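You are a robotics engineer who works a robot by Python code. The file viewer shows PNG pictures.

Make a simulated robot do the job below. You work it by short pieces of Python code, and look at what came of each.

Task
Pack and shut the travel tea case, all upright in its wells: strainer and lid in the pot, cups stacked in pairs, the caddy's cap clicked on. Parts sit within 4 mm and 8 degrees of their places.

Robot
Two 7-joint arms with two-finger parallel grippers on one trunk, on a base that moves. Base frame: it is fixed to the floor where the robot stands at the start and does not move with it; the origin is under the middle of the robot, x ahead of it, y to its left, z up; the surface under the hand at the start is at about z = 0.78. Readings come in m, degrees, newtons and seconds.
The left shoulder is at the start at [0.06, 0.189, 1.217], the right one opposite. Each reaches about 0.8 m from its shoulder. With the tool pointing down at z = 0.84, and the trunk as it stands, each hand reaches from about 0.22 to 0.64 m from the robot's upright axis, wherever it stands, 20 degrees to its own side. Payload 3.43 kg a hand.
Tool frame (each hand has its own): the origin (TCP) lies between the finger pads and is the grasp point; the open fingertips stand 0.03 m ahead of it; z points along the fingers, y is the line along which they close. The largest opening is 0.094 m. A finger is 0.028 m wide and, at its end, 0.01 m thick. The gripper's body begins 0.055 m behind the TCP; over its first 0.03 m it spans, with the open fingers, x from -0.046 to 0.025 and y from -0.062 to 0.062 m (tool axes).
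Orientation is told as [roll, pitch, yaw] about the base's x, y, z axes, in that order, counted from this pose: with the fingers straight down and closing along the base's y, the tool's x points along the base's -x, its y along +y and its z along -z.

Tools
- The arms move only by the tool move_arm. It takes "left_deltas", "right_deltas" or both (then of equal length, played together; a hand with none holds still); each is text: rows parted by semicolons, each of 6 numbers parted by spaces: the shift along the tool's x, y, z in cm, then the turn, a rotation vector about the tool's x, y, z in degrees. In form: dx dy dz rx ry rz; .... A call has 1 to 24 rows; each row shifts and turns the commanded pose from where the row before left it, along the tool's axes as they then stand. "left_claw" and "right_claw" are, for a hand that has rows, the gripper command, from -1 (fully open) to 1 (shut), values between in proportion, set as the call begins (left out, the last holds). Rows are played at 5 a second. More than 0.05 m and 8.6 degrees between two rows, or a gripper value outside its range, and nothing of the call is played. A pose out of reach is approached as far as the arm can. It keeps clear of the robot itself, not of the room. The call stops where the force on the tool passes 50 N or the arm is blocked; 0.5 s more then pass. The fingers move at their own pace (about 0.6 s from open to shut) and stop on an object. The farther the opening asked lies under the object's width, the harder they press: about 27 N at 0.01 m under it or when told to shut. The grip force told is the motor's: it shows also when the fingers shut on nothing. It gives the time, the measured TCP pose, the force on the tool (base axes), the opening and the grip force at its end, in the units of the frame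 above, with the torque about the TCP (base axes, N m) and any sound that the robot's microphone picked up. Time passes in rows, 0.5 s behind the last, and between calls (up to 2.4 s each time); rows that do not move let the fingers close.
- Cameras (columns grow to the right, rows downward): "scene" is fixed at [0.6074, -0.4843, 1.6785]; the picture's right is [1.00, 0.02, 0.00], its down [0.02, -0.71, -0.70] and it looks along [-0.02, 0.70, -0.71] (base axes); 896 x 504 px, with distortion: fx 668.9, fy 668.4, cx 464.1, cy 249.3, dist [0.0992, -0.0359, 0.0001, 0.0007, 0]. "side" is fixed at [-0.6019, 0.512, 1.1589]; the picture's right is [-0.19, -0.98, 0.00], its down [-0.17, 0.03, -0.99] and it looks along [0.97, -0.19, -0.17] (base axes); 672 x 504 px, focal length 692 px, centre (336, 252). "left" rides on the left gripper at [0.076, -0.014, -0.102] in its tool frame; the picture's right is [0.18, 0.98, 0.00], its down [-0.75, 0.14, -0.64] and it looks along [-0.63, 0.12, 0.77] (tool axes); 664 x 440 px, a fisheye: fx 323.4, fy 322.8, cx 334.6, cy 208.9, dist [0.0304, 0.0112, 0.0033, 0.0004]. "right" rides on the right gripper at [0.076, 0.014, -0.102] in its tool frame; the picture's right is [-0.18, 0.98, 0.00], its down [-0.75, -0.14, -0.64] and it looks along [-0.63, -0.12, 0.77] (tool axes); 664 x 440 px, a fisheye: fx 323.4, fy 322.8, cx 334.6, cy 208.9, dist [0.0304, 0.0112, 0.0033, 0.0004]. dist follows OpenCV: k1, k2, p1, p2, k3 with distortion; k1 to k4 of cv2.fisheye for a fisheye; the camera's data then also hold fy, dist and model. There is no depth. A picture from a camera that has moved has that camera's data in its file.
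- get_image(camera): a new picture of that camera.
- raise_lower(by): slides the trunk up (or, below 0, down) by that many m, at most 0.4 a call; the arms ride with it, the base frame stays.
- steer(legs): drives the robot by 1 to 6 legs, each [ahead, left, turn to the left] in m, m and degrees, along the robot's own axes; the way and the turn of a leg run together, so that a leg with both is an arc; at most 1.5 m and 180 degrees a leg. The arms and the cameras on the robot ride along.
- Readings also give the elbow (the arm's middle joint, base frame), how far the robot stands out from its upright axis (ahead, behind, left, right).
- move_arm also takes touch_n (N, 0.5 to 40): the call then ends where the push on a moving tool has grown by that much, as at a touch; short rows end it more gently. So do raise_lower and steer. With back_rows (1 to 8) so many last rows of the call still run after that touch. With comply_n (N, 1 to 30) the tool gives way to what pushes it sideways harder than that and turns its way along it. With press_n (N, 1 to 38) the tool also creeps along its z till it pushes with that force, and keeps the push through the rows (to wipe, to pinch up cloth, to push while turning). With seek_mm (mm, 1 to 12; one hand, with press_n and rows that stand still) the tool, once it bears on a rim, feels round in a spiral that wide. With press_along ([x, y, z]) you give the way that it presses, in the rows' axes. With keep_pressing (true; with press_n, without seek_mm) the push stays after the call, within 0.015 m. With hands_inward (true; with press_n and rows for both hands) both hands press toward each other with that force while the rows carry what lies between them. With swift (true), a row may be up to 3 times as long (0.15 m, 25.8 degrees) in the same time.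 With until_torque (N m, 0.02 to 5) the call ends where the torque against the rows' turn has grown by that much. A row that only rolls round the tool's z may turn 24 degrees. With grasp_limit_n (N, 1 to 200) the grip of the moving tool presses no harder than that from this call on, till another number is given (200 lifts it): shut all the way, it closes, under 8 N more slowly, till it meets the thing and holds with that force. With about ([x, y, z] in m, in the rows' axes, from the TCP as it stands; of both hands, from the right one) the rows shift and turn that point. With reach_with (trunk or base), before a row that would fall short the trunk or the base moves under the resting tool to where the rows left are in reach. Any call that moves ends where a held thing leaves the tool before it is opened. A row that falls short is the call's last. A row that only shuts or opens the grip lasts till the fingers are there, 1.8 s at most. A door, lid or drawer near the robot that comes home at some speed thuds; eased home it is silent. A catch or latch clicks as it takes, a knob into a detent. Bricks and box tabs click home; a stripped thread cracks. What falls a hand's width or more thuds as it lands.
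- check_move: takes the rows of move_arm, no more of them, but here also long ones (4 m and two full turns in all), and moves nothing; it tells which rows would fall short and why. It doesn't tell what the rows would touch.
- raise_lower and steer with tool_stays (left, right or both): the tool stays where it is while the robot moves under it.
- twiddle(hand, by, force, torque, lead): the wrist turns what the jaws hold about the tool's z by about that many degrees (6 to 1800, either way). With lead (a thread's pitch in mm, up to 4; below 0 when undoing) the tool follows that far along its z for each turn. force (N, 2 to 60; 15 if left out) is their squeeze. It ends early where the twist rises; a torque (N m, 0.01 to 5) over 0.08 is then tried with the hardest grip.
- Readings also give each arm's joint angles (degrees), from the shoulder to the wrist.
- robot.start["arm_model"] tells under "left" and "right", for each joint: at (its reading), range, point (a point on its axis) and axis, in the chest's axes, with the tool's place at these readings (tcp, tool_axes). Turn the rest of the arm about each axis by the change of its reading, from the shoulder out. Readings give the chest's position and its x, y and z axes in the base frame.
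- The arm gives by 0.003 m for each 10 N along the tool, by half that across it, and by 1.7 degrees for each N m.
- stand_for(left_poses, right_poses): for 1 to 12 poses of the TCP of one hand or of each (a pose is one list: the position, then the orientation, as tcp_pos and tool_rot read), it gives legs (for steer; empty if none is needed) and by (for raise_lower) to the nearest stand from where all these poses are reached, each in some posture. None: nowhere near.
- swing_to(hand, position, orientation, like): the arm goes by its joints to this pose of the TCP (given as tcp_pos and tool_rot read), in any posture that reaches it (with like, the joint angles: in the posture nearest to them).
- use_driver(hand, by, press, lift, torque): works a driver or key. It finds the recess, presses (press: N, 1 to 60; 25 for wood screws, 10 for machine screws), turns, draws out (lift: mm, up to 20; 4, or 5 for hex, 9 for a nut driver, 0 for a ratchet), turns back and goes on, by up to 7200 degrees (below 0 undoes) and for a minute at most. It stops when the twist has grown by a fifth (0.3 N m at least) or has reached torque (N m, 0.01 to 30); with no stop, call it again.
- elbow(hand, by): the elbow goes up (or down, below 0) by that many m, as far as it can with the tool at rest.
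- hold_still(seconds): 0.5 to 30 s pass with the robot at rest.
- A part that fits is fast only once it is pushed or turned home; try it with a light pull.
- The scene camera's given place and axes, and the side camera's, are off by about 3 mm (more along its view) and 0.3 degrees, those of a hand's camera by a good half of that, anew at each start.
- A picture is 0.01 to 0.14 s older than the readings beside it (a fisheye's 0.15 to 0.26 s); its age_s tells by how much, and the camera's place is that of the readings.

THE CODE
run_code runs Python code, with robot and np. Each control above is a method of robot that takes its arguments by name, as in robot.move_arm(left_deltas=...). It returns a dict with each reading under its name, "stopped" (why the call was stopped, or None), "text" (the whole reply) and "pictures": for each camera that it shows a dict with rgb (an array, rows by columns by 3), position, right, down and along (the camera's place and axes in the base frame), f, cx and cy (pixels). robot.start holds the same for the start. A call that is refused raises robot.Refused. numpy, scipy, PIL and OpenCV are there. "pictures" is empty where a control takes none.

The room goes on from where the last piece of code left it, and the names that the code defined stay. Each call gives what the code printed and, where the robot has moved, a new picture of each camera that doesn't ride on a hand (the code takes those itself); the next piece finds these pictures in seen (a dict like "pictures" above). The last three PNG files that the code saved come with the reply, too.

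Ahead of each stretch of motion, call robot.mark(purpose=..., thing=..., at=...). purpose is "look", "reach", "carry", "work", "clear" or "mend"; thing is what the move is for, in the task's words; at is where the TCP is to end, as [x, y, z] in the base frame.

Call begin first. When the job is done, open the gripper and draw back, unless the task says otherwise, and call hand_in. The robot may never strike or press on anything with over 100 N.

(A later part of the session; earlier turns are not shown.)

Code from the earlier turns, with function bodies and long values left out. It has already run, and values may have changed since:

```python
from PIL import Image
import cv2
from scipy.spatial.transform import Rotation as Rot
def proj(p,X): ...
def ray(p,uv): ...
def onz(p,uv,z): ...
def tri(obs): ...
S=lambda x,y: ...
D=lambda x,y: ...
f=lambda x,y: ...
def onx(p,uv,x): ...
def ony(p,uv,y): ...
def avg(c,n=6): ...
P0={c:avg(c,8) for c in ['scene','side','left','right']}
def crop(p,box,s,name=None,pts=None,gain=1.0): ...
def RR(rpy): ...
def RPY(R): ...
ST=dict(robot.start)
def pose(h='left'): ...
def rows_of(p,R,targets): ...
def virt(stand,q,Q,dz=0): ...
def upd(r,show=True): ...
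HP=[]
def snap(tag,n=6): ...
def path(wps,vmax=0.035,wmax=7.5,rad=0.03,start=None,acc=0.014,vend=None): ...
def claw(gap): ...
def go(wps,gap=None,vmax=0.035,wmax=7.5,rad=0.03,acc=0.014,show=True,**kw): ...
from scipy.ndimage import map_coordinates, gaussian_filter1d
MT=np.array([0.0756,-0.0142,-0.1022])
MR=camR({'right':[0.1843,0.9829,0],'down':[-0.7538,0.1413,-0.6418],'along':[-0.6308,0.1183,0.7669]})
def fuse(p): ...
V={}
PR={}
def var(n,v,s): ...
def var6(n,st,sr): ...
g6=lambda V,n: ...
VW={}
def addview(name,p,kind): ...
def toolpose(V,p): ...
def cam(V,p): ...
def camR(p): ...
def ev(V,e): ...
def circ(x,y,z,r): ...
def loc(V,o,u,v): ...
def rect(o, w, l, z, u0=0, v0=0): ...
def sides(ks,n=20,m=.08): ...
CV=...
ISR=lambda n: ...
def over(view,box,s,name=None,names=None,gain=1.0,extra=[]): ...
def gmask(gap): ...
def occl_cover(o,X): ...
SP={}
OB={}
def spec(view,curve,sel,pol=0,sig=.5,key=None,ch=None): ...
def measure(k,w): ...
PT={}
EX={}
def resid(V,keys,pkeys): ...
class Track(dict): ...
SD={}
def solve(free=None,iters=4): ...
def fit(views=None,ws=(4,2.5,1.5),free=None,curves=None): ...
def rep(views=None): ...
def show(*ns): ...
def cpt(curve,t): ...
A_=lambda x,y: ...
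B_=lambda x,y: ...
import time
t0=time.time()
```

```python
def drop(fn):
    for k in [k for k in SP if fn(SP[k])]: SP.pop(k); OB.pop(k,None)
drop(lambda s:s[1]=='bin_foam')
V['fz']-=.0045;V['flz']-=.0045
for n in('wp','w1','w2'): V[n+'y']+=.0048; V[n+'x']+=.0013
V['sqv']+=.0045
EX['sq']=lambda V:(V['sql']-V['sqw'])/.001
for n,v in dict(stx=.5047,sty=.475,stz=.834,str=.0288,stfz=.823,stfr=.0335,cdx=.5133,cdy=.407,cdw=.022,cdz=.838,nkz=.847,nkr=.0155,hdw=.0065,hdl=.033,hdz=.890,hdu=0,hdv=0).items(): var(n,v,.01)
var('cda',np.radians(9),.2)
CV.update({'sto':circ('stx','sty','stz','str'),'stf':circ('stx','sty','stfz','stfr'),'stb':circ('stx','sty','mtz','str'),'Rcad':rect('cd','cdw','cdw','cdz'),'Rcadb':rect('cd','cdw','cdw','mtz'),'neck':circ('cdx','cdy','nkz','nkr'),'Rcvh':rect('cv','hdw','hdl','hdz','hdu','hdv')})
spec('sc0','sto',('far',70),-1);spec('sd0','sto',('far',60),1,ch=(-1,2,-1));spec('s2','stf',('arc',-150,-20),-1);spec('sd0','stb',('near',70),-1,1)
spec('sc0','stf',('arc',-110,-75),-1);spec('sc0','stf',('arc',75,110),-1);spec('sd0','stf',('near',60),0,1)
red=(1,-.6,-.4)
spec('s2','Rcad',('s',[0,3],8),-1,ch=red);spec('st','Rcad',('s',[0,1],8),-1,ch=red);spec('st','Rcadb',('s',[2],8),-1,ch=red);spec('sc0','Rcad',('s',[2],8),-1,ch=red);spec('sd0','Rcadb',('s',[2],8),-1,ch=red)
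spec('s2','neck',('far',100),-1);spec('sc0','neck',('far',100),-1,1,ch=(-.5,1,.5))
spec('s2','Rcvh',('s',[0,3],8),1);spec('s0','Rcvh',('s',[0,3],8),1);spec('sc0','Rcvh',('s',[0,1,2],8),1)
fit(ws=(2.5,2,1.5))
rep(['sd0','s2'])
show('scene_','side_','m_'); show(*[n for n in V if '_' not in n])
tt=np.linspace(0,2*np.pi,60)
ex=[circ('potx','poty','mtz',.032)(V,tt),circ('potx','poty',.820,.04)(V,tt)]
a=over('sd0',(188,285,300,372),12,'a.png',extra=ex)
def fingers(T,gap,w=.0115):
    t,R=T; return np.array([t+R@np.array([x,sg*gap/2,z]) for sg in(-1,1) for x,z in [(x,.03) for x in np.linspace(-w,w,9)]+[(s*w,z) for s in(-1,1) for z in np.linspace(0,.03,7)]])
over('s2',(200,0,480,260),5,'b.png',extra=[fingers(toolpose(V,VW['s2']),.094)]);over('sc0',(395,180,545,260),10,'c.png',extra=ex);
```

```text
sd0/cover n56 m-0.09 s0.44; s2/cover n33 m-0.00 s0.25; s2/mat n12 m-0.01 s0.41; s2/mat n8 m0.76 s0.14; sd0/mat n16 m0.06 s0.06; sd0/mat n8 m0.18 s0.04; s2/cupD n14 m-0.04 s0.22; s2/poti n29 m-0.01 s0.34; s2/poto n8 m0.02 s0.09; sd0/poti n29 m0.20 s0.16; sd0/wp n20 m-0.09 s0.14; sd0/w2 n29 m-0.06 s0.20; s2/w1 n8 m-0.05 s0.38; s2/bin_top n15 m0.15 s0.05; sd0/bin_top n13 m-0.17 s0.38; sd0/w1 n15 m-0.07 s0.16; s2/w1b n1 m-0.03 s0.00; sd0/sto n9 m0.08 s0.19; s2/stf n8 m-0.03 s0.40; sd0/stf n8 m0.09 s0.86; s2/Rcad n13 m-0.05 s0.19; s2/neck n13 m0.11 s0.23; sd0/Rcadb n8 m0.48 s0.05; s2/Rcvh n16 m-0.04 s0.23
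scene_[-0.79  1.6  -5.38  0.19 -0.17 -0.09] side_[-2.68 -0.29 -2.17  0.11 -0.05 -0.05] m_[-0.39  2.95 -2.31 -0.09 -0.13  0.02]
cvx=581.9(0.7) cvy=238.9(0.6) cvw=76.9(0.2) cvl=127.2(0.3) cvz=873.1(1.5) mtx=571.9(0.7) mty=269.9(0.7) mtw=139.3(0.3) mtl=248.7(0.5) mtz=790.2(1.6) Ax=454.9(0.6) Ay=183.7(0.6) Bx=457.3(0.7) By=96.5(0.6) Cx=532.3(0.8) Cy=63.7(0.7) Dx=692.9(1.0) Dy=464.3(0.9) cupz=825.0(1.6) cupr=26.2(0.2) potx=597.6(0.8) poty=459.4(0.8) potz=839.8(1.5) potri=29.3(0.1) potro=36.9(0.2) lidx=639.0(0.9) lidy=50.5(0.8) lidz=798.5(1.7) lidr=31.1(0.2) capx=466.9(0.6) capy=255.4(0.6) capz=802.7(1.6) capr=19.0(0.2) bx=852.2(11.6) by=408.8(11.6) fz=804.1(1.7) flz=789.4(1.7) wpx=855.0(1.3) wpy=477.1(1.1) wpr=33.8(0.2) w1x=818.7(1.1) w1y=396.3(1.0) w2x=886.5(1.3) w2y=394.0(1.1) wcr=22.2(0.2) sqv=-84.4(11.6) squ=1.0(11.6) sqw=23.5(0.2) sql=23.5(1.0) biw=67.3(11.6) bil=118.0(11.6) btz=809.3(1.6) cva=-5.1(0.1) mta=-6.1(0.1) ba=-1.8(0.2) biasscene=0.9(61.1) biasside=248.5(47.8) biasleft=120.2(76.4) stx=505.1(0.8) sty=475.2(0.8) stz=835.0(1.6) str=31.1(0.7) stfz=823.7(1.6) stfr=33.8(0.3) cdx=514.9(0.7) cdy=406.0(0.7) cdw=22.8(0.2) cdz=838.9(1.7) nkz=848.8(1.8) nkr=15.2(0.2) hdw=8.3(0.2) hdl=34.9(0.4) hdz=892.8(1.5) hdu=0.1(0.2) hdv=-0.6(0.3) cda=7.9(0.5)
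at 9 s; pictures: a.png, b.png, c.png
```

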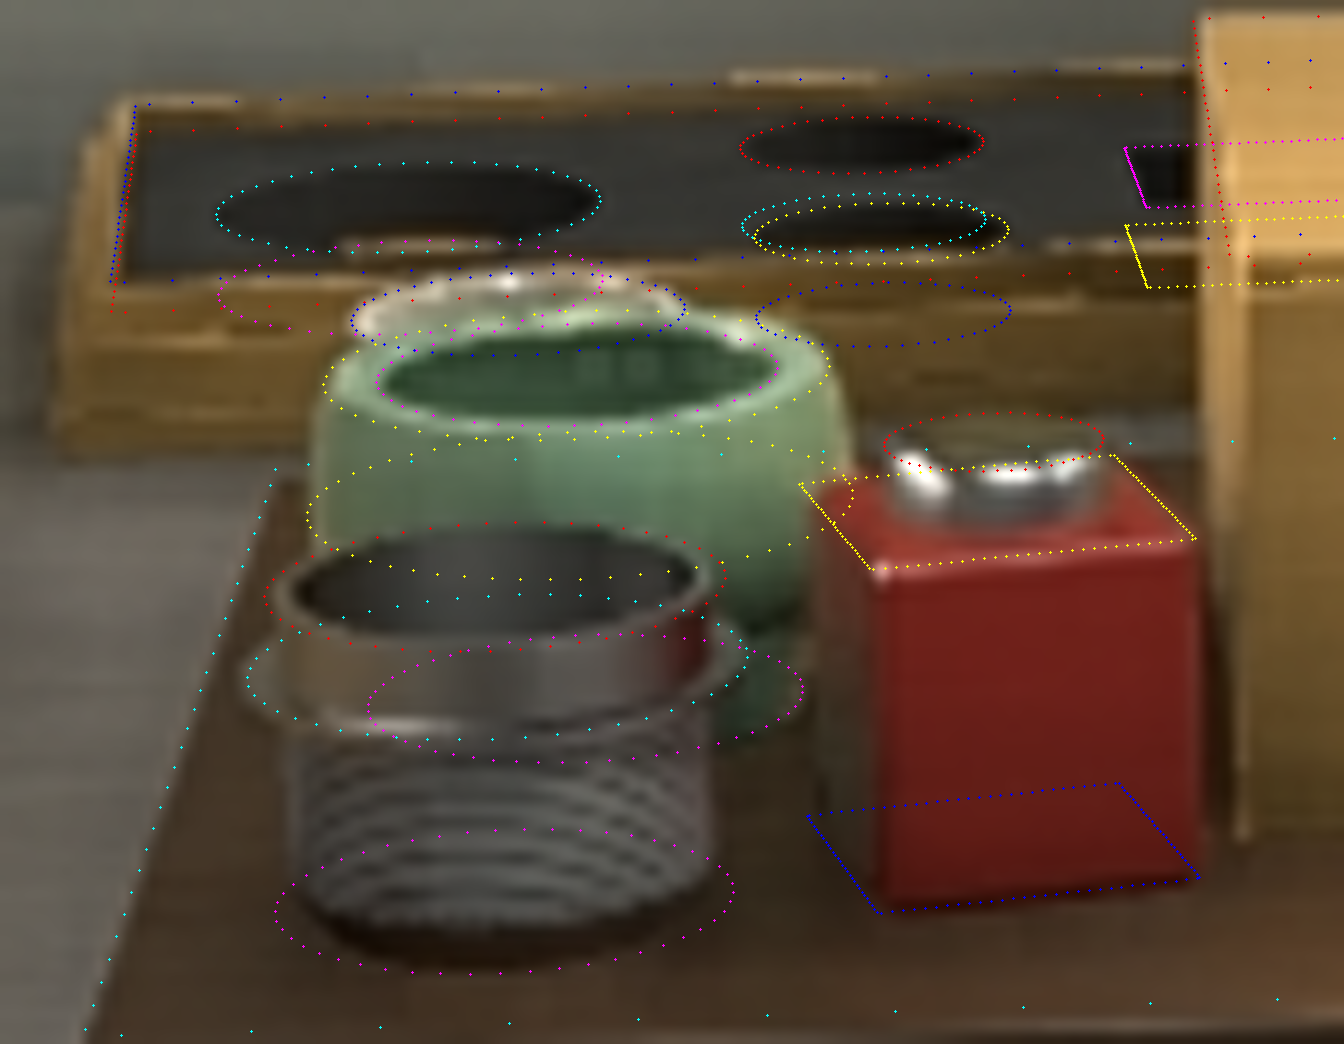

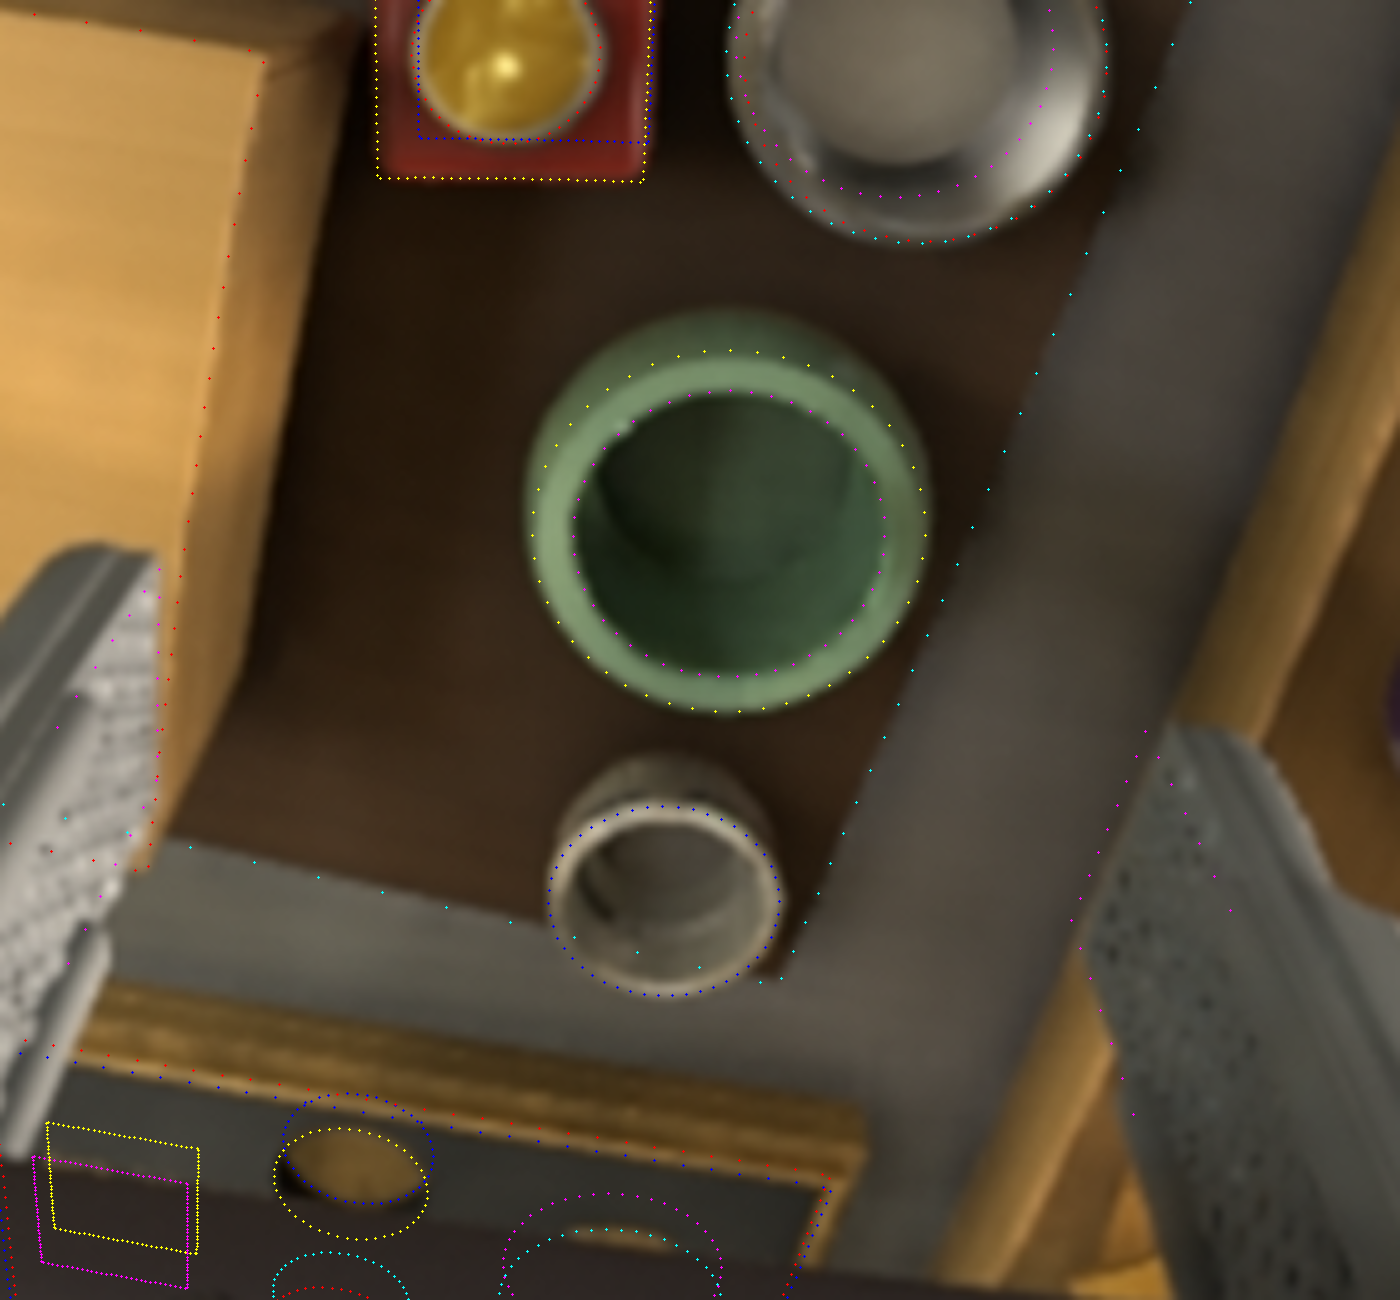

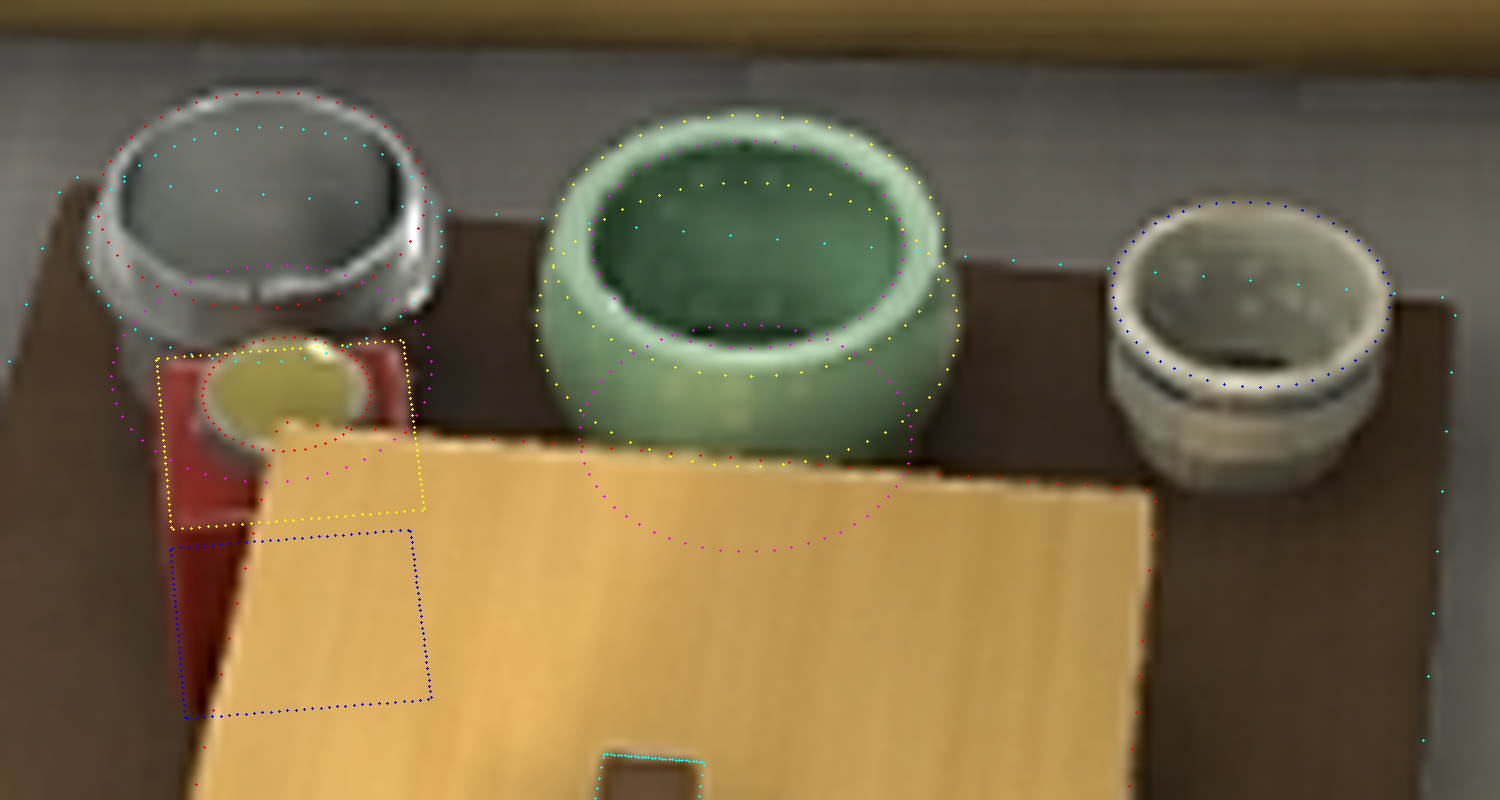

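```python
drop(lambda s:s[1] in('stb','Rcadb') or (s[1]=='stf' and s[0]=='sd0'))
var('tipz',.03,.0005);var('tipg',0,.0003);var('tipw',.0135,.002);var('str',.029,.0005)
def tipline(view,sg):
    def f(V,t):
        T,R=toolpose(V,VW[view]); return T+np.c_[t*V['tipw'],sg*(VW[view]['gap']/2+V['tipg'])+0*t,V['tipz']+0*t]@R.T
    return f
C_=lambda x,y:np.array([200+(x+.5)/5-.5,(y+.5)/5-.5])
for i,(sg,t,uv) in enumerate([(-1,1,C_(158,553)),(1,1,C_(1170,722)),(1,-1,C_(1085,942)),(-1,-1,C_(159,795))]):
    PT['tip%d'%i]=('s2',(lambda f,t:(lambda V:f(V,np.array([float(t)]))))(tipline('s2',sg),t),uv,0.6)
EX['bsym']=lambda V:np.array([V['squ']/.0003,(V['biw']-V['bil']-(V['cvw']-V['cvl']))/.0003])
fit(ws=(1.5,1.5))
show('scene_','side_','m_'); show(*[n for n in V if '_' not in n])
print([r.round(2) for r in resid(V,[],list(PT))])
# pose tracking: commanded pose fused with the two noisy readings
EST={'p':toolpose(V,VW['s2'])[0],'R':toolpose(V,VW['s2'])[1],'vp':np.ones(3)*.5e-3**2,'vr':.07**2}
def rawpose(): return np.array(ST['left_tcp_pos'],float),RR(ST['left_tool_rot'])
def pose(h='left'): return EST['p'].copy(),EST['R'].copy()
def snap(tag,n=6):
    p=avg('left',n); p['tcp'],p['R']=rawpose(); p['tag']=tag; p['gap']=ST['left_finger_gap']; p['T']=pose(); HP.append(p); addview(tag,p,'left'); return p
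def track(tp,tR,stopped=False):
    q=dict(robot.get_image(camera='left')['pictures']['left']); q['tcp'],q['R']=rawpose(); fuse(q); mp,mR=q['T']
    dist=np.linalg.norm(tp-EST['p'])
    vp=EST['vp']+(.15e-3)**2+(dist*.002)**2; vr=EST['vr']+.02**2+(dist*.3)**2
    if stopped: vp=vp+((tp-EST['p']))**2+np.array([.3e-3,.3e-3,.01])**2; vr+=.1**2
    e=mp-tp; er=Rot.from_matrix(mR@tR.T).as_rotvec(degrees=True)
    vp=np.where(np.abs(e)>.002,vp+e**2,vp)
    if np.abs(er).max()>.3: vr+=np.abs(er).max()**2
    k=vp/(vp+.55e-3**2); kr=vr/(vr+.075**2)
    EST.update(p=tp+k*e,R=Rot.from_rotvec(kr*er,degrees=True).as_matrix()@tR,vp=vp*(1-k),vr=vr*(1-kr))
    print('meas-target mm',(e*1000).round(1),'deg',er.round(2),'EST',EST['p'],RPY(EST['R']).round(2))
def go(wps,gap=None,vmax=0.035,wmax=7.5,rad=0.03,acc=0.014,show=True,still=0,**kw):
    t=path(wps,vmax,wmax,rad,acc=acc); t+=[t[-1]]*still
    assert len(t)<=24,len(t)
    if gap is not None: kw['left_claw']=claw(gap)
    r=robot.move_arm(left_deltas=rows_of(*pose(),t),**kw)
    upd(r,show)
    if r['stopped']: print('STOPPED',r['stopped'])
    track(*t[-1],stopped=bool(r['stopped']) or 'press_n' in kw)
    return r
```

```text
scene_[-1.88  1.5  -4.64  0.07 -0.22 -0.11] side_[ 0.03 -0.63 -2.4   0.18  0.04 -0.1 ] m_[-1.1   2.   -0.91 -0.12 -0.08  0.04]
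cvx=581.8(0.6) cvy=238.0(0.5) cvw=76.9(0.2) cvl=127.1(0.3) cvz=871.2(1.0) mtx=572.0(0.6) mty=268.7(0.5) mtw=140.2(0.3) mtl=250.3(0.5) mtz=784.7(1.3) Ax=454.5(0.5) Ay=183.0(0.5) Bx=456.9(0.5) By=95.7(0.6) Cx=532.1(0.6) Cy=62.9(0.7) Dx=693.1(0.9) Dy=463.6(0.7) cupz=822.6(1.2) cupr=26.2(0.2) potx=597.6(0.7) poty=458.5(0.6) potz=838.0(1.1) potri=29.3(0.1) potro=36.8(0.2) lidx=639.0(0.7) lidy=49.6(0.7) lidz=796.3(1.3) lidr=31.2(0.2) capx=466.8(0.5) capy=254.7(0.5) capz=800.4(1.2) capr=19.0(0.2) bx=853.6(1.1) by=408.8(1.0) fz=801.8(1.2) flz=787.1(1.3) wpx=855.5(1.1) wpy=476.3(0.9) wpr=33.7(0.2) w1x=819.0(1.0) w1y=395.6(0.7) w2x=887.0(1.1) w2y=393.4(0.8) wcr=22.2(0.2) sqv=-85.3(1.2) squ=0.0(0.3) sqw=23.6(0.2) sql=23.6(1.0) biw=68.4(0.5) bil=118.6(0.7) btz=806.9(1.2) cva=-5.2(0.1) mta=-6.2(0.1) ba=-1.7(0.2) biasscene=6.9(63.6) biasside=223.7(48.9) biasleft=172.2(81.7) stx=505.1(0.7) sty=474.7(0.6) stz=834.2(1.1) str=29.5(0.4) stfz=820.0(1.9) stfr=33.9(0.3) cdx=514.6(0.6) cdy=405.2(0.5) cdw=23.0(0.2) cdz=836.4(1.3) nkz=846.6(1.5) nkr=15.3(0.2) hdw=8.2(0.2) hdl=34.8(0.4) hdz=891.2(1.1) hdu=0.1(0.2) hdv=-0.6(0.3) cda=8.1(0.6) tipz=29.9(0.5) tipg=0.4(0.2) tipw=13.1(0.2)
[array([0.78, 0.39]), array([-0.17, -0.12]), array([-0.87, -1.15]), array([-0.64,  1.17])]
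at 9 s; pictures: none, as the robot has not moved
```

```python
px,py=V['potx'],V['poty']
robot.mark(purpose='reach',thing='pot',at=[px,py,0.840])
go([([px,py,0.92],RR([0,0,0])),([px,py,0.840],None)],vmax=.03)
snap('p1')
def grip(gap,limit=None,n=1,show=True):
    kw={} if limit is None else {'grasp_limit_n':limit}
    r=robot.move_arm(left_deltas='; '.join(['0 0 0 0 0 0']*n),left_claw=claw(gap),**kw); upd(r,show)
    if r['stopped']: print('STOPPED',r['stopped'])
    track(*pose()); return r
spec('p1','poti',('far',174),1,ch=(-.3,1,-.2))
over('p1',(0,0,664,300),2.4,'a.png');
```

```text
time: 11.2 | left_tcp_pos: [0.5993, 0.4588, 0.8394] | left_tool_rot: [0.1, -0.1, 0.0] | left_wrist_force: [-0.2, -0.8, -0.3] | left_wrist_torque: [0.01, -0.02, -0.02] | left_finger_gap: 0.094 | left_gripper_force: 0.1 | left_joint angles: [100.5, 45.4, 50.3, 91.7, -0.4, -7.5, -10.9] | left joints allow a turn about the tool's z of: [160.0, -340.0] | robot x, y, heading: [0.1475, 0.4686, -89.2] | chest position: [0.1479, 0.4644, 1.2569]
meas-target mm [ 1.6  0.3 -0.9] deg [ 0.1  -0.14 -0.04] EST [0.5985 0.4587 0.8395] [ 0.06 -0.08 -0.03]
at 11 s; pictures: scene, side, a.png
```

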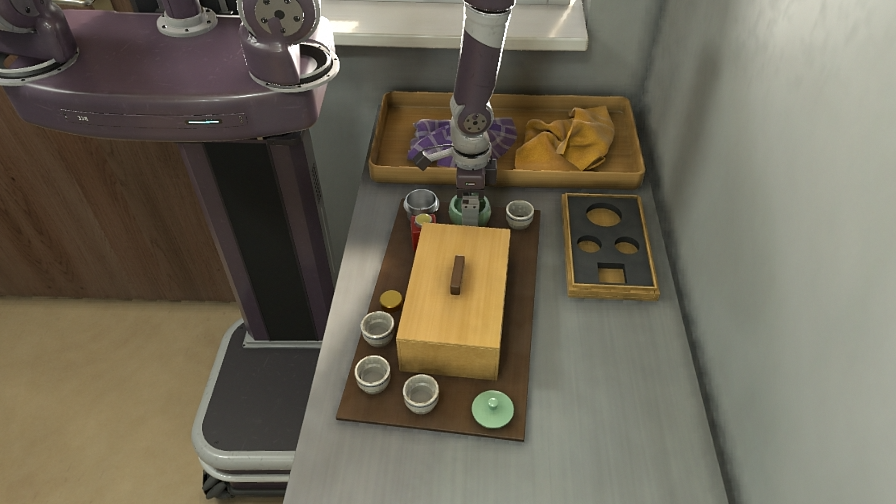

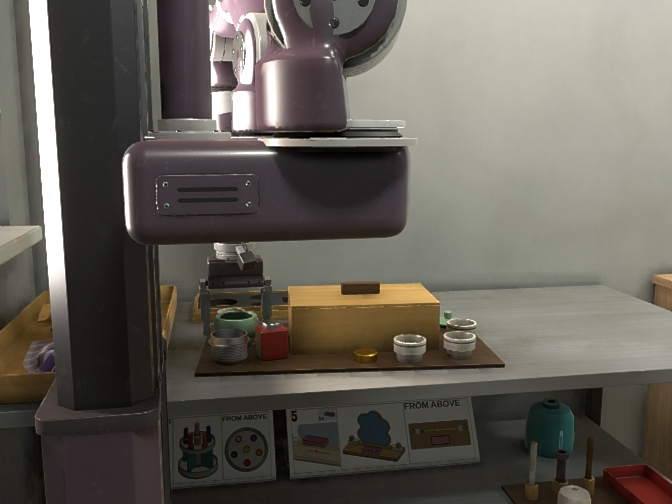

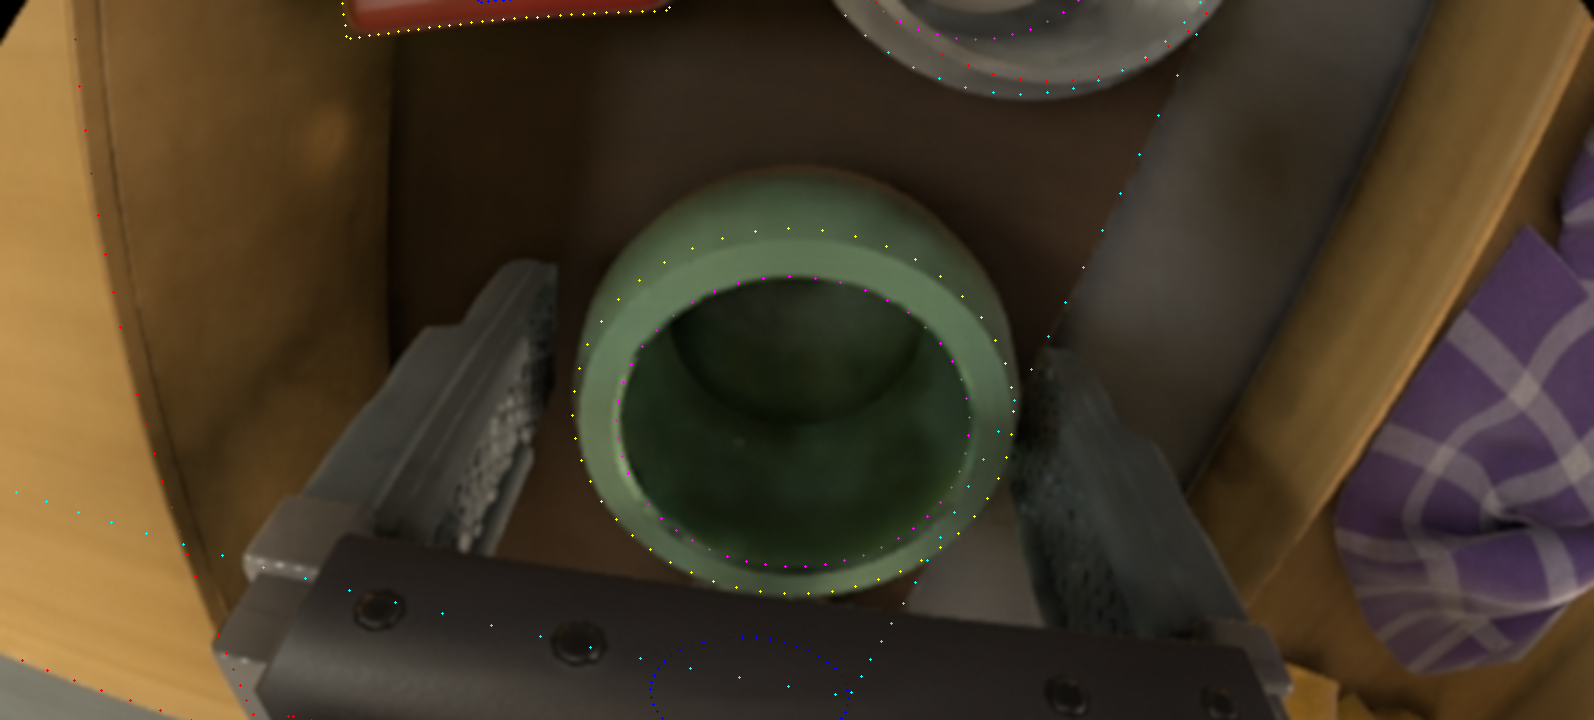

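```python
spec('p1','Rcad',('s',[0],10),-1,ch=red,sig=1);spec('p1','stf',('t',-1.0,0.6,10),-1,sig=1);spec('p1','mat',('t',1.35,1.75,10),1,sig=1)
SP[('p1','poti',"('far', 174)")]=('p1','poti',('far',174),1,1.0,(-.3,1,-.2))
fit(views=['p1'],ws=(5,3,2)); rep(['p1']); show('scene_','m_','hp1_','potx','poty','potz','potri','wpx','wpy','fz','mtz')
grip(0,limit=18)
robot.mark(purpose='carry',thing='pot',at=[V['wpx'],V['wpy'],0.842])
p,_=pose()
go([([p[0],p[1],0.925],None),([V['wpx'],V['wpy'],0.915],RR([0,0,0]))],rad=.05)
snap('p2')
over('p2',(0,0,664,300),2.4,'a.png');
```

```text
p1/poti n20 m0.03 s0.51; p1/Rcad n10 m0.09 s0.08; p1/stf n8 m-0.24 s0.18; p1/mat n6 m-0.00 s0.72
scene_[-1.72  1.21 -4.59  0.07 -0.22 -0.1 ] m_[-1.11  1.97 -0.95 -0.13 -0.07  0.03] hp1_[ 0.   -0.2   0.12 -0.    0.    0.03] potx=597.6(0.6) poty=458.7(0.4) potz=837.8(1.0) potri=29.3(0.1) wpx=855.6(1.0) wpy=476.5(0.7) fz=801.6(1.1) mtz=784.5(1.1)
time: 12.3 | left_tcp_pos: [0.5997, 0.4589, 0.839] | left_tool_rot: [0.2, 0.0, 0.0] | left_wrist_force: [-1.1, 0.0, 2.6] | left_mean force: [-0.03, 0.36, 0.31] | left_wrist_torque: [-0.03, 0.01, 0.02] | left_finger_gap: 0.0794 | left_gripper_force: 16.5 | left_joint angles: [100.2, 45.4, 50.2, 91.6, 0.8, -7.3, -11.8] | left joints allow a turn about the tool's z of: [160.0, -340.0] | robot x, y, heading: [0.1475, 0.4686, -89.2] | chest position: [0.1475, 0.4646, 1.2569]
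meas-target mm [ 0.8 -0.1 -0.3] deg [ 0.04  0.11 -0.03] EST [0.5988 0.4586 0.8393] [ 0.07 -0.04 -0.04]
time: 16.1 | left_tcp_pos: [0.8561, 0.4781, 0.9158] | left_tool_rot: [0.2, 0.0, 0.0] | left_wrist_force: [-0.1, -0.2, -1.9] | left_wrist_torque: [0.02, 0.02, -0.01] | left_finger_gap: 0.0794 | left_gripper_force: 15.6 | left_joint angles: [96.9, 78.0, -3.2, 63.6, -0.1, 41.6, -7.7] | left joints allow a turn about the tool's z of: [160.0, -180.0] | robot x, y, heading: [0.1475, 0.4686, -89.2] | chest position: [0.1484, 0.4652, 1.2606]
meas-target mm [-0.1  0.6  1. ] deg [ 0.13  0.04 -0.03] EST [0.8556 0.4769 0.9156] [ 0.08  0.03 -0.02]
at 16 s; pictures: scene, side, a.png
```

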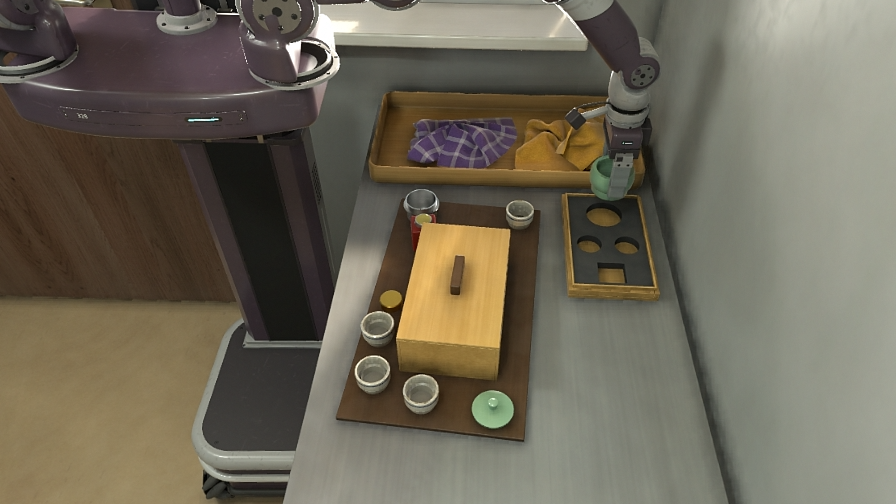

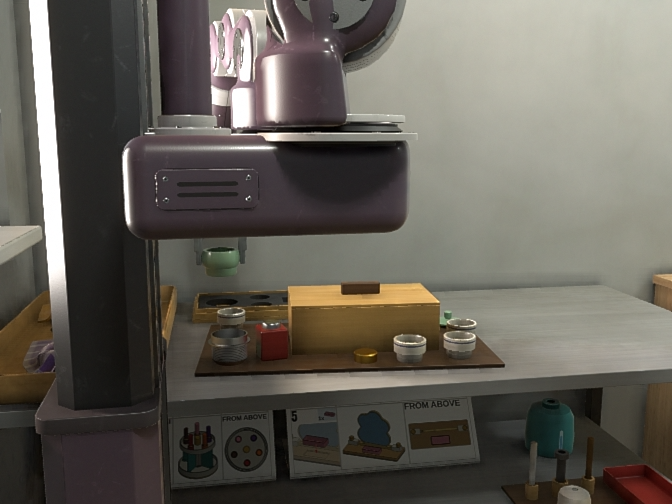

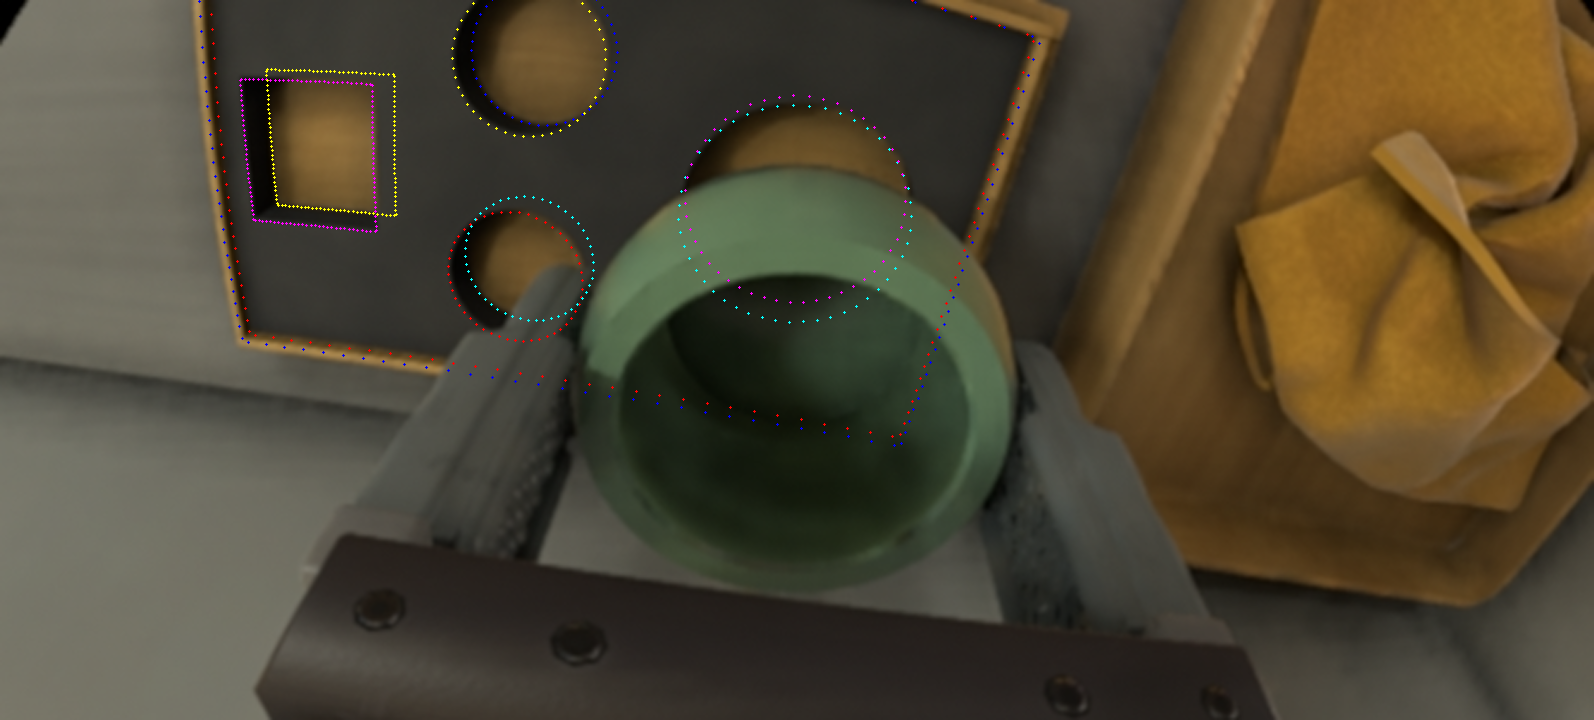

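```python
v='p2'
spec(v,'wp',('near',35),-1,1);spec(v,'w1',('far',80),1,.8);spec(v,'w1',('near',50),-1,.8);spec(v,'w2',('t',-2.0,-.6,8),1,.8);spec(v,'w2',('t',2.5,3.4,8),-1,.8)
spec(v,'sq',('s',[0,3],8),1,.8);spec(v,'sq',('s',[1],8),-1,.8);spec(v,'sq',('t',2.1,2.55,8),-1,.8)
spec(v,'bin_top',('s',[2],60),1,.8);spec(v,'bin_foam',('s',[3]),1,1);spec(v,'bin_foam',('t',.03,.25,6),1,1);spec(v,'bin_foam',('t',1.55,1.95,8),1,1)
p,_=pose()
for n,x in zip('xyz',p+[-.0012,0,-.0015]): var('pot2'+n,x,.01)
CV['poti2']=circ('pot2x','pot2y','pot2z','potri'); spec(v,'poti2',('far',174),1,1,ch=(-.3,1,-.2))
fit(views=[v],ws=(4,3,2)); rep([v]); show('scene_','m_','hp2_','pot2x','pot2y','pot2z','wpx','wpy','wpr','wcr','sqw','sql','fz','flz','mtz','btz','biw','bil','ba','bx','by')
def fixed(tag):
    for c,s in(('scene','sc'),('side','sd')): addview(s+tag,avg(c,3),c)
fixed('p2')
ex=[circ('pot2x','pot2y',V['pot2z']-.053,.032)(V,tt),circ('pot2x','pot2y',V['pot2z']-.02,.04)(V,tt),fingers(toolpose(V,VW[v]),.0794,.013)]
over('sdp2',(180,230,280,325),10,'a.png',names=['poti2','wp'],extra=ex);over('scp2',(565,140,665,235),10,'b.png',names=['poti2','wp'],extra=ex);
```

```text
p2/wp n2 m0.21 s0.05; p2/w1 n11 m0.14 s0.11; p2/w1 n5 m-0.07 s0.07; p2/w2 n5 m0.15 s0.20; p2/w2 n6 m-0.19 s0.91; p2/sq n16 m0.10 s0.12; p2/sq n7 m-0.37 s0.07; p2/sq n7 m-0.20 s0.24; p2/bin_foam n14 m-0.66 s0.06; p2/bin_foam n6 m-0.64 s0.09; p2/bin_foam n8 m0.08 s0.68; p2/poti2 n22 m0.02 s0.85
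scene_[-2.02  1.14 -6.05  0.16 -0.23 -0.09] m_[-0.98  1.88 -1.03 -0.16 -0.1   0.04] hp2_[ 0.44 -0.16 -0.67  0.08 -0.01  0.03] pot2x=855.0(0.7) pot2y=476.8(0.5) pot2z=911.7(1.0) wpx=855.3(0.7) wpy=477.2(0.6) wpr=33.8(0.2) wcr=22.1(0.1) sqw=23.4(0.1) sql=23.4(0.2) fz=802.4(1.0) flz=787.0(1.1) mtz=785.4(1.1) btz=808.1(1.0) biw=69.4(0.3) bil=119.3(0.3) ba=-1.7(0.1) bx=853.7(0.7) by=408.4(0.5)
at 16 s; pictures: a.png, b.png
```

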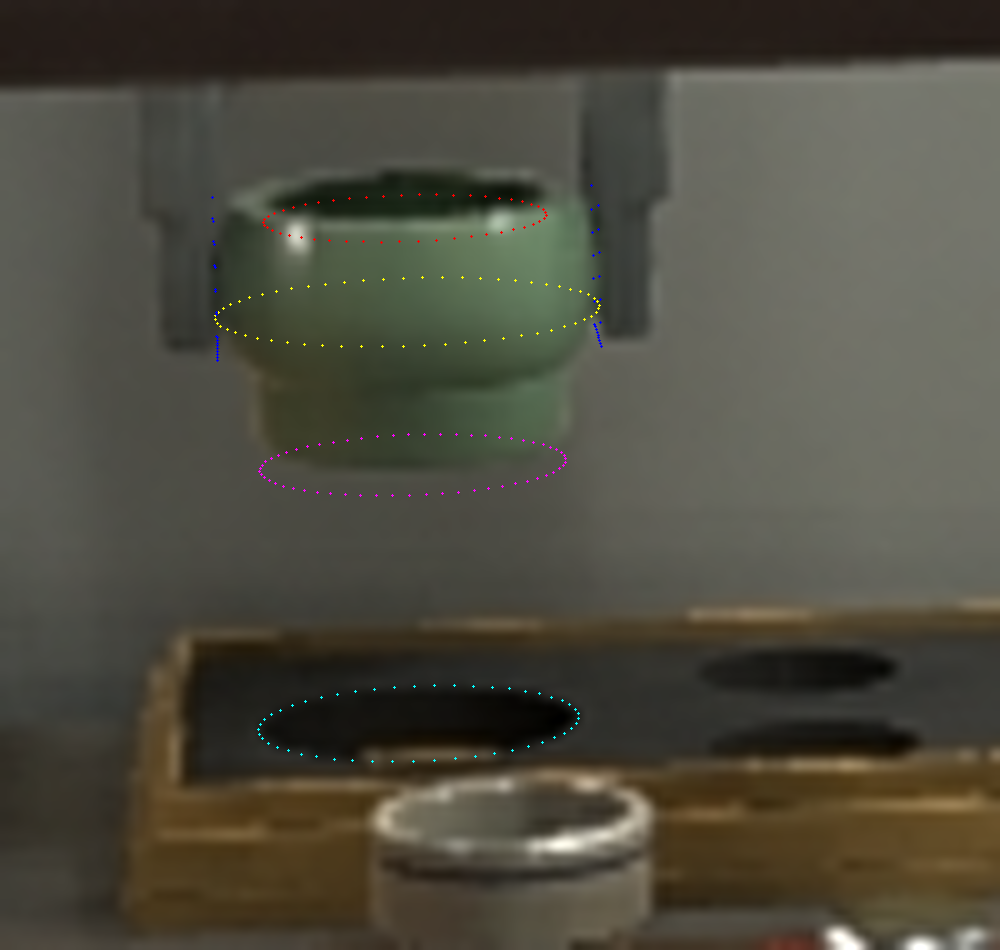

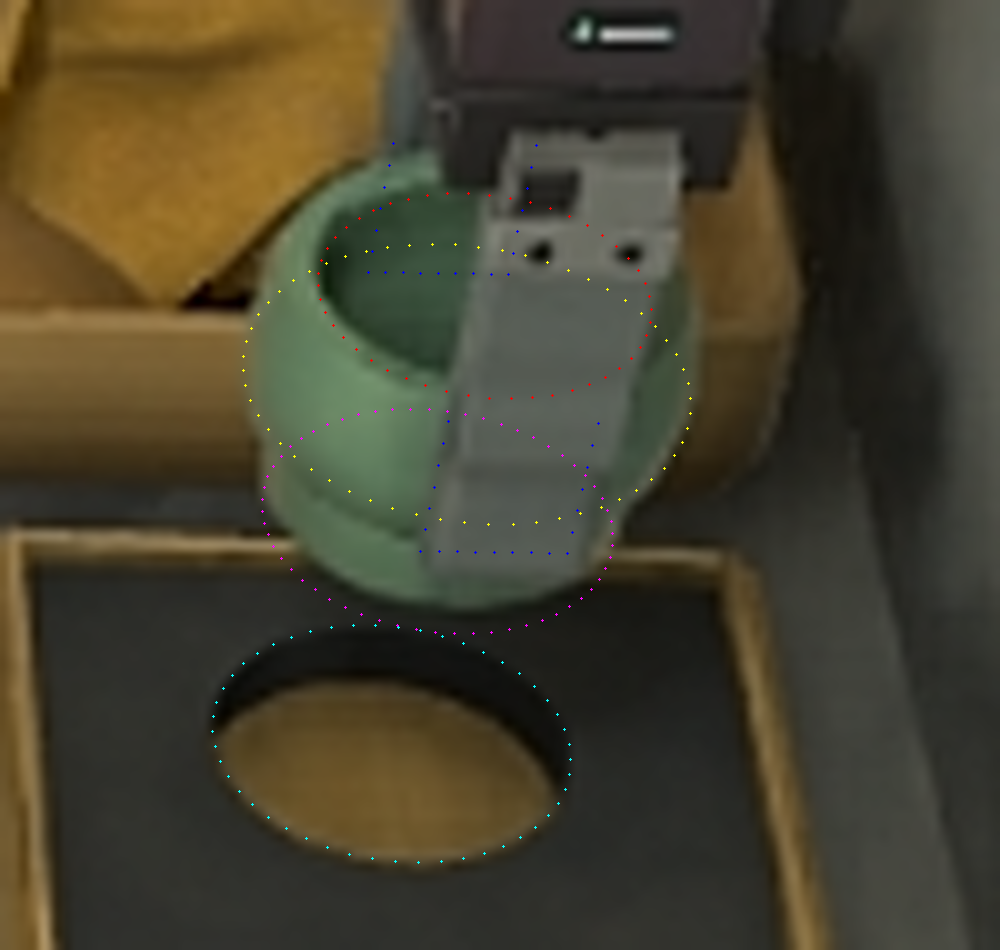

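```python
import inspect
GT=0.9
src=None
def measure(k,w):
    view,curve,sel,pol,sig,ch=SP[k]; p=VW[view]; c=cam(V,p); f=CV[curve]
    if sel[0]=='s': t=sides(sel[1],sel[2] if len(sel)>2 else 16,0.12)
    elif sel[0]=='t': t=np.linspace(sel[1],sel[2],sel[3])
    else:
        C=f(V,np.linspace(0,2*np.pi,8,endpoint=False)).mean(0); a0=np.arctan2(*(C-c['position'])[[1,0]])
        if sel[0]=='near': a0+=np.pi
        if sel[0]=='arc': t=a0+np.radians(np.linspace(sel[1],sel[2],max(3,int((sel[2]-sel[1])/12))))
        else: t=a0+np.radians(np.linspace(-sel[1],sel[1],max(4,int(sel[1]/6))))
    X=f(V,t); uv=proj(c,X); tg=proj(c,f(V,t+1e-3))-uv; tg/=np.linalg.norm(tg,axis=1)[:,None]; n=np.c_[-tg[:,1],tg[:,0]]
    H,Wd=p['rgb'].shape[:2]; ok=(uv[:,0]>3)&(uv[:,0]<Wd-4)&(uv[:,1]>3)&(uv[:,1]<H-4)
    if p['kind']=='left' and 'mask' not in p: p['mask']=gmask(p['gap'])
    if 'mask' in p and not curve.startswith('H'):
        iu=np.clip(uv.round().astype(int),0,[Wd-1,H-1]); ok&=p['mask'][iu[:,1],iu[:,0]]==0
    if curve!='cover' and not curve.startswith('Rcv') and not p.get('nocover'): ok&=~occl_cover(c['position'],X)
    t,uv,n,tg=t[ok],uv[ok],n[ok],tg[ok]
    if len(t)==0: OB.pop(k,None); return
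    s=np.arange(-w-3,w+3.01,.1); pr=0
    if 'spl' not in p:
        from scipy.ndimage import spline_filter
        p['spl']=[spline_filter(p['rgbf'][:,:,i]).astype(np.float32) for i in range(3)]
    offs=(-2,-1,0,1,2) if p['kind']=='left' else (-.7,0,.7)
    for o in offs:
        q=uv[:,None]+s[None,:,None]*n[:,None]+o*tg[:,None]
        pr=pr+np.stack([map_coordinates(p['spl'][i],[q[...,1],q[...,0]],order=3,prefilter=False,mode='nearest') for i in range(3)],-1)/len(offs)
    g=gaussian_filter1d(pr,7 if p['kind']=='left' else 5,axis=1,order=1)*10
    lum=g.mean(-1)
    sc_=(g@np.array(ch))*pol if ch is not None else (np.linalg.norm(g,axis=-1)/1.7 if pol==0 else lum*pol)
    inn=np.abs(s)<=w; sc2=np.where(inn,sc_,-1e9); j=sc2.argmax(1); I=np.arange(len(t))
    good=(np.abs(s[j])<w-.15)&(sc2[I,j]>GT)
    if good.sum()==0: OB.pop(k,None); return
    OB[k]=dict(view=view,curve=curve,t=t[good],uv=(uv+s[j][:,None]*n)[good],n=n[good],sig=sig,sg=np.sign(lum[I,j])[good])
drop(lambda s:s[1] in('bin_foam','poti2'))
CV['Hpot']=CV.pop('poti2'); V['pot2z']=.9145;V['pot2x']=.854
grn=(-.3,1,-.2)
spec('p2','Hpot',('far',174),1,1,ch=grn);spec('sdp2','Hpot',('far',174),1,.7,ch=grn);spec('scp2','Hpot',('t',2.0,4.1,12),1,.5,ch=grn)
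fit(views=['p2','sdp2','scp2','p1'],ws=(4,3,2)); rep(['p1','p2','sdp2','scp2']); show('scene_','side_','m_','hp2_','pot2x','pot2y','pot2z','potri','wpx','wpy','wpr','wcr','sqw','sql','fz','flz','mtz','potz','btz','biw','bil','ba','bx','by')
def dots(view,box,s,name,gain=1.5,names=None,extra=[]):
    im=over(view,box,s,None,names=names if names is not None else sorted({o['curve'] for o in OB.values() if o['view']==view}),gain=gain,extra=extra)
    for o in OB.values():
        if o['view']==view:
            for u,v in (o['uv']-box[:2]+.5)*s-.5: cv2.drawMarker(im,(int(round(u)),int(round(v))),(255,255,255),cv2.MARKER_CROSS,5)
    if name: Image.fromarray(im).save(name)
    return im
dots('p2',(70,0,460,260),4,'a.png',gain=1.8);
```

```text
p1/poti n21 m-0.10 s0.59; p1/Rcad n10 m0.03 s0.09; p1/stf n8 m-0.21 s0.14; p1/mat n6 m-0.08 s0.72; p2/wp n2 m-0.03 s0.25; p2/w1 n11 m-0.12 s0.10; p2/w1 n5 m-0.06 s0.10; p2/w2 n5 m0.03 s0.09; p2/w2 n5 m0.01 s0.40; p2/sq n16 m-0.03 s0.04; p2/sq n7 m0.02 s0.05; p2/sq n8 m0.02 s0.21; p2/Hpot n21 m0.13 s0.62; sdp2/Hpot n29 m-0.03 s0.25; scp2/Hpot n12 m0.12 s0.21
scene_[-1.59  1.38 -4.42  0.06 -0.23 -0.08] side_[-0.18 -0.93 -2.39  0.15  0.06 -0.06] m_[-1.15  1.93 -0.95 -0.13 -0.06  0.01] hp2_[ 0.24 -0.1   0.57  0.03 -0.   -0.02] pot2x=854.1(0.7) pot2y=476.4(0.5) pot2z=914.6(0.9) potri=29.2(0.1) wpx=855.5(0.7) wpy=476.8(0.6) wpr=33.7(0.2) wcr=22.2(0.1) sqw=23.6(0.1) sql=23.8(0.2) fz=801.2(1.0) flz=786.7(1.0) mtz=784.2(1.1) potz=837.5(0.9) btz=806.4(1.0) biw=68.4(0.5) bil=118.6(0.6) ba=-1.7(0.1) bx=853.7(0.8) by=409.3(0.7)
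at 16 s; pictures: a.png
```

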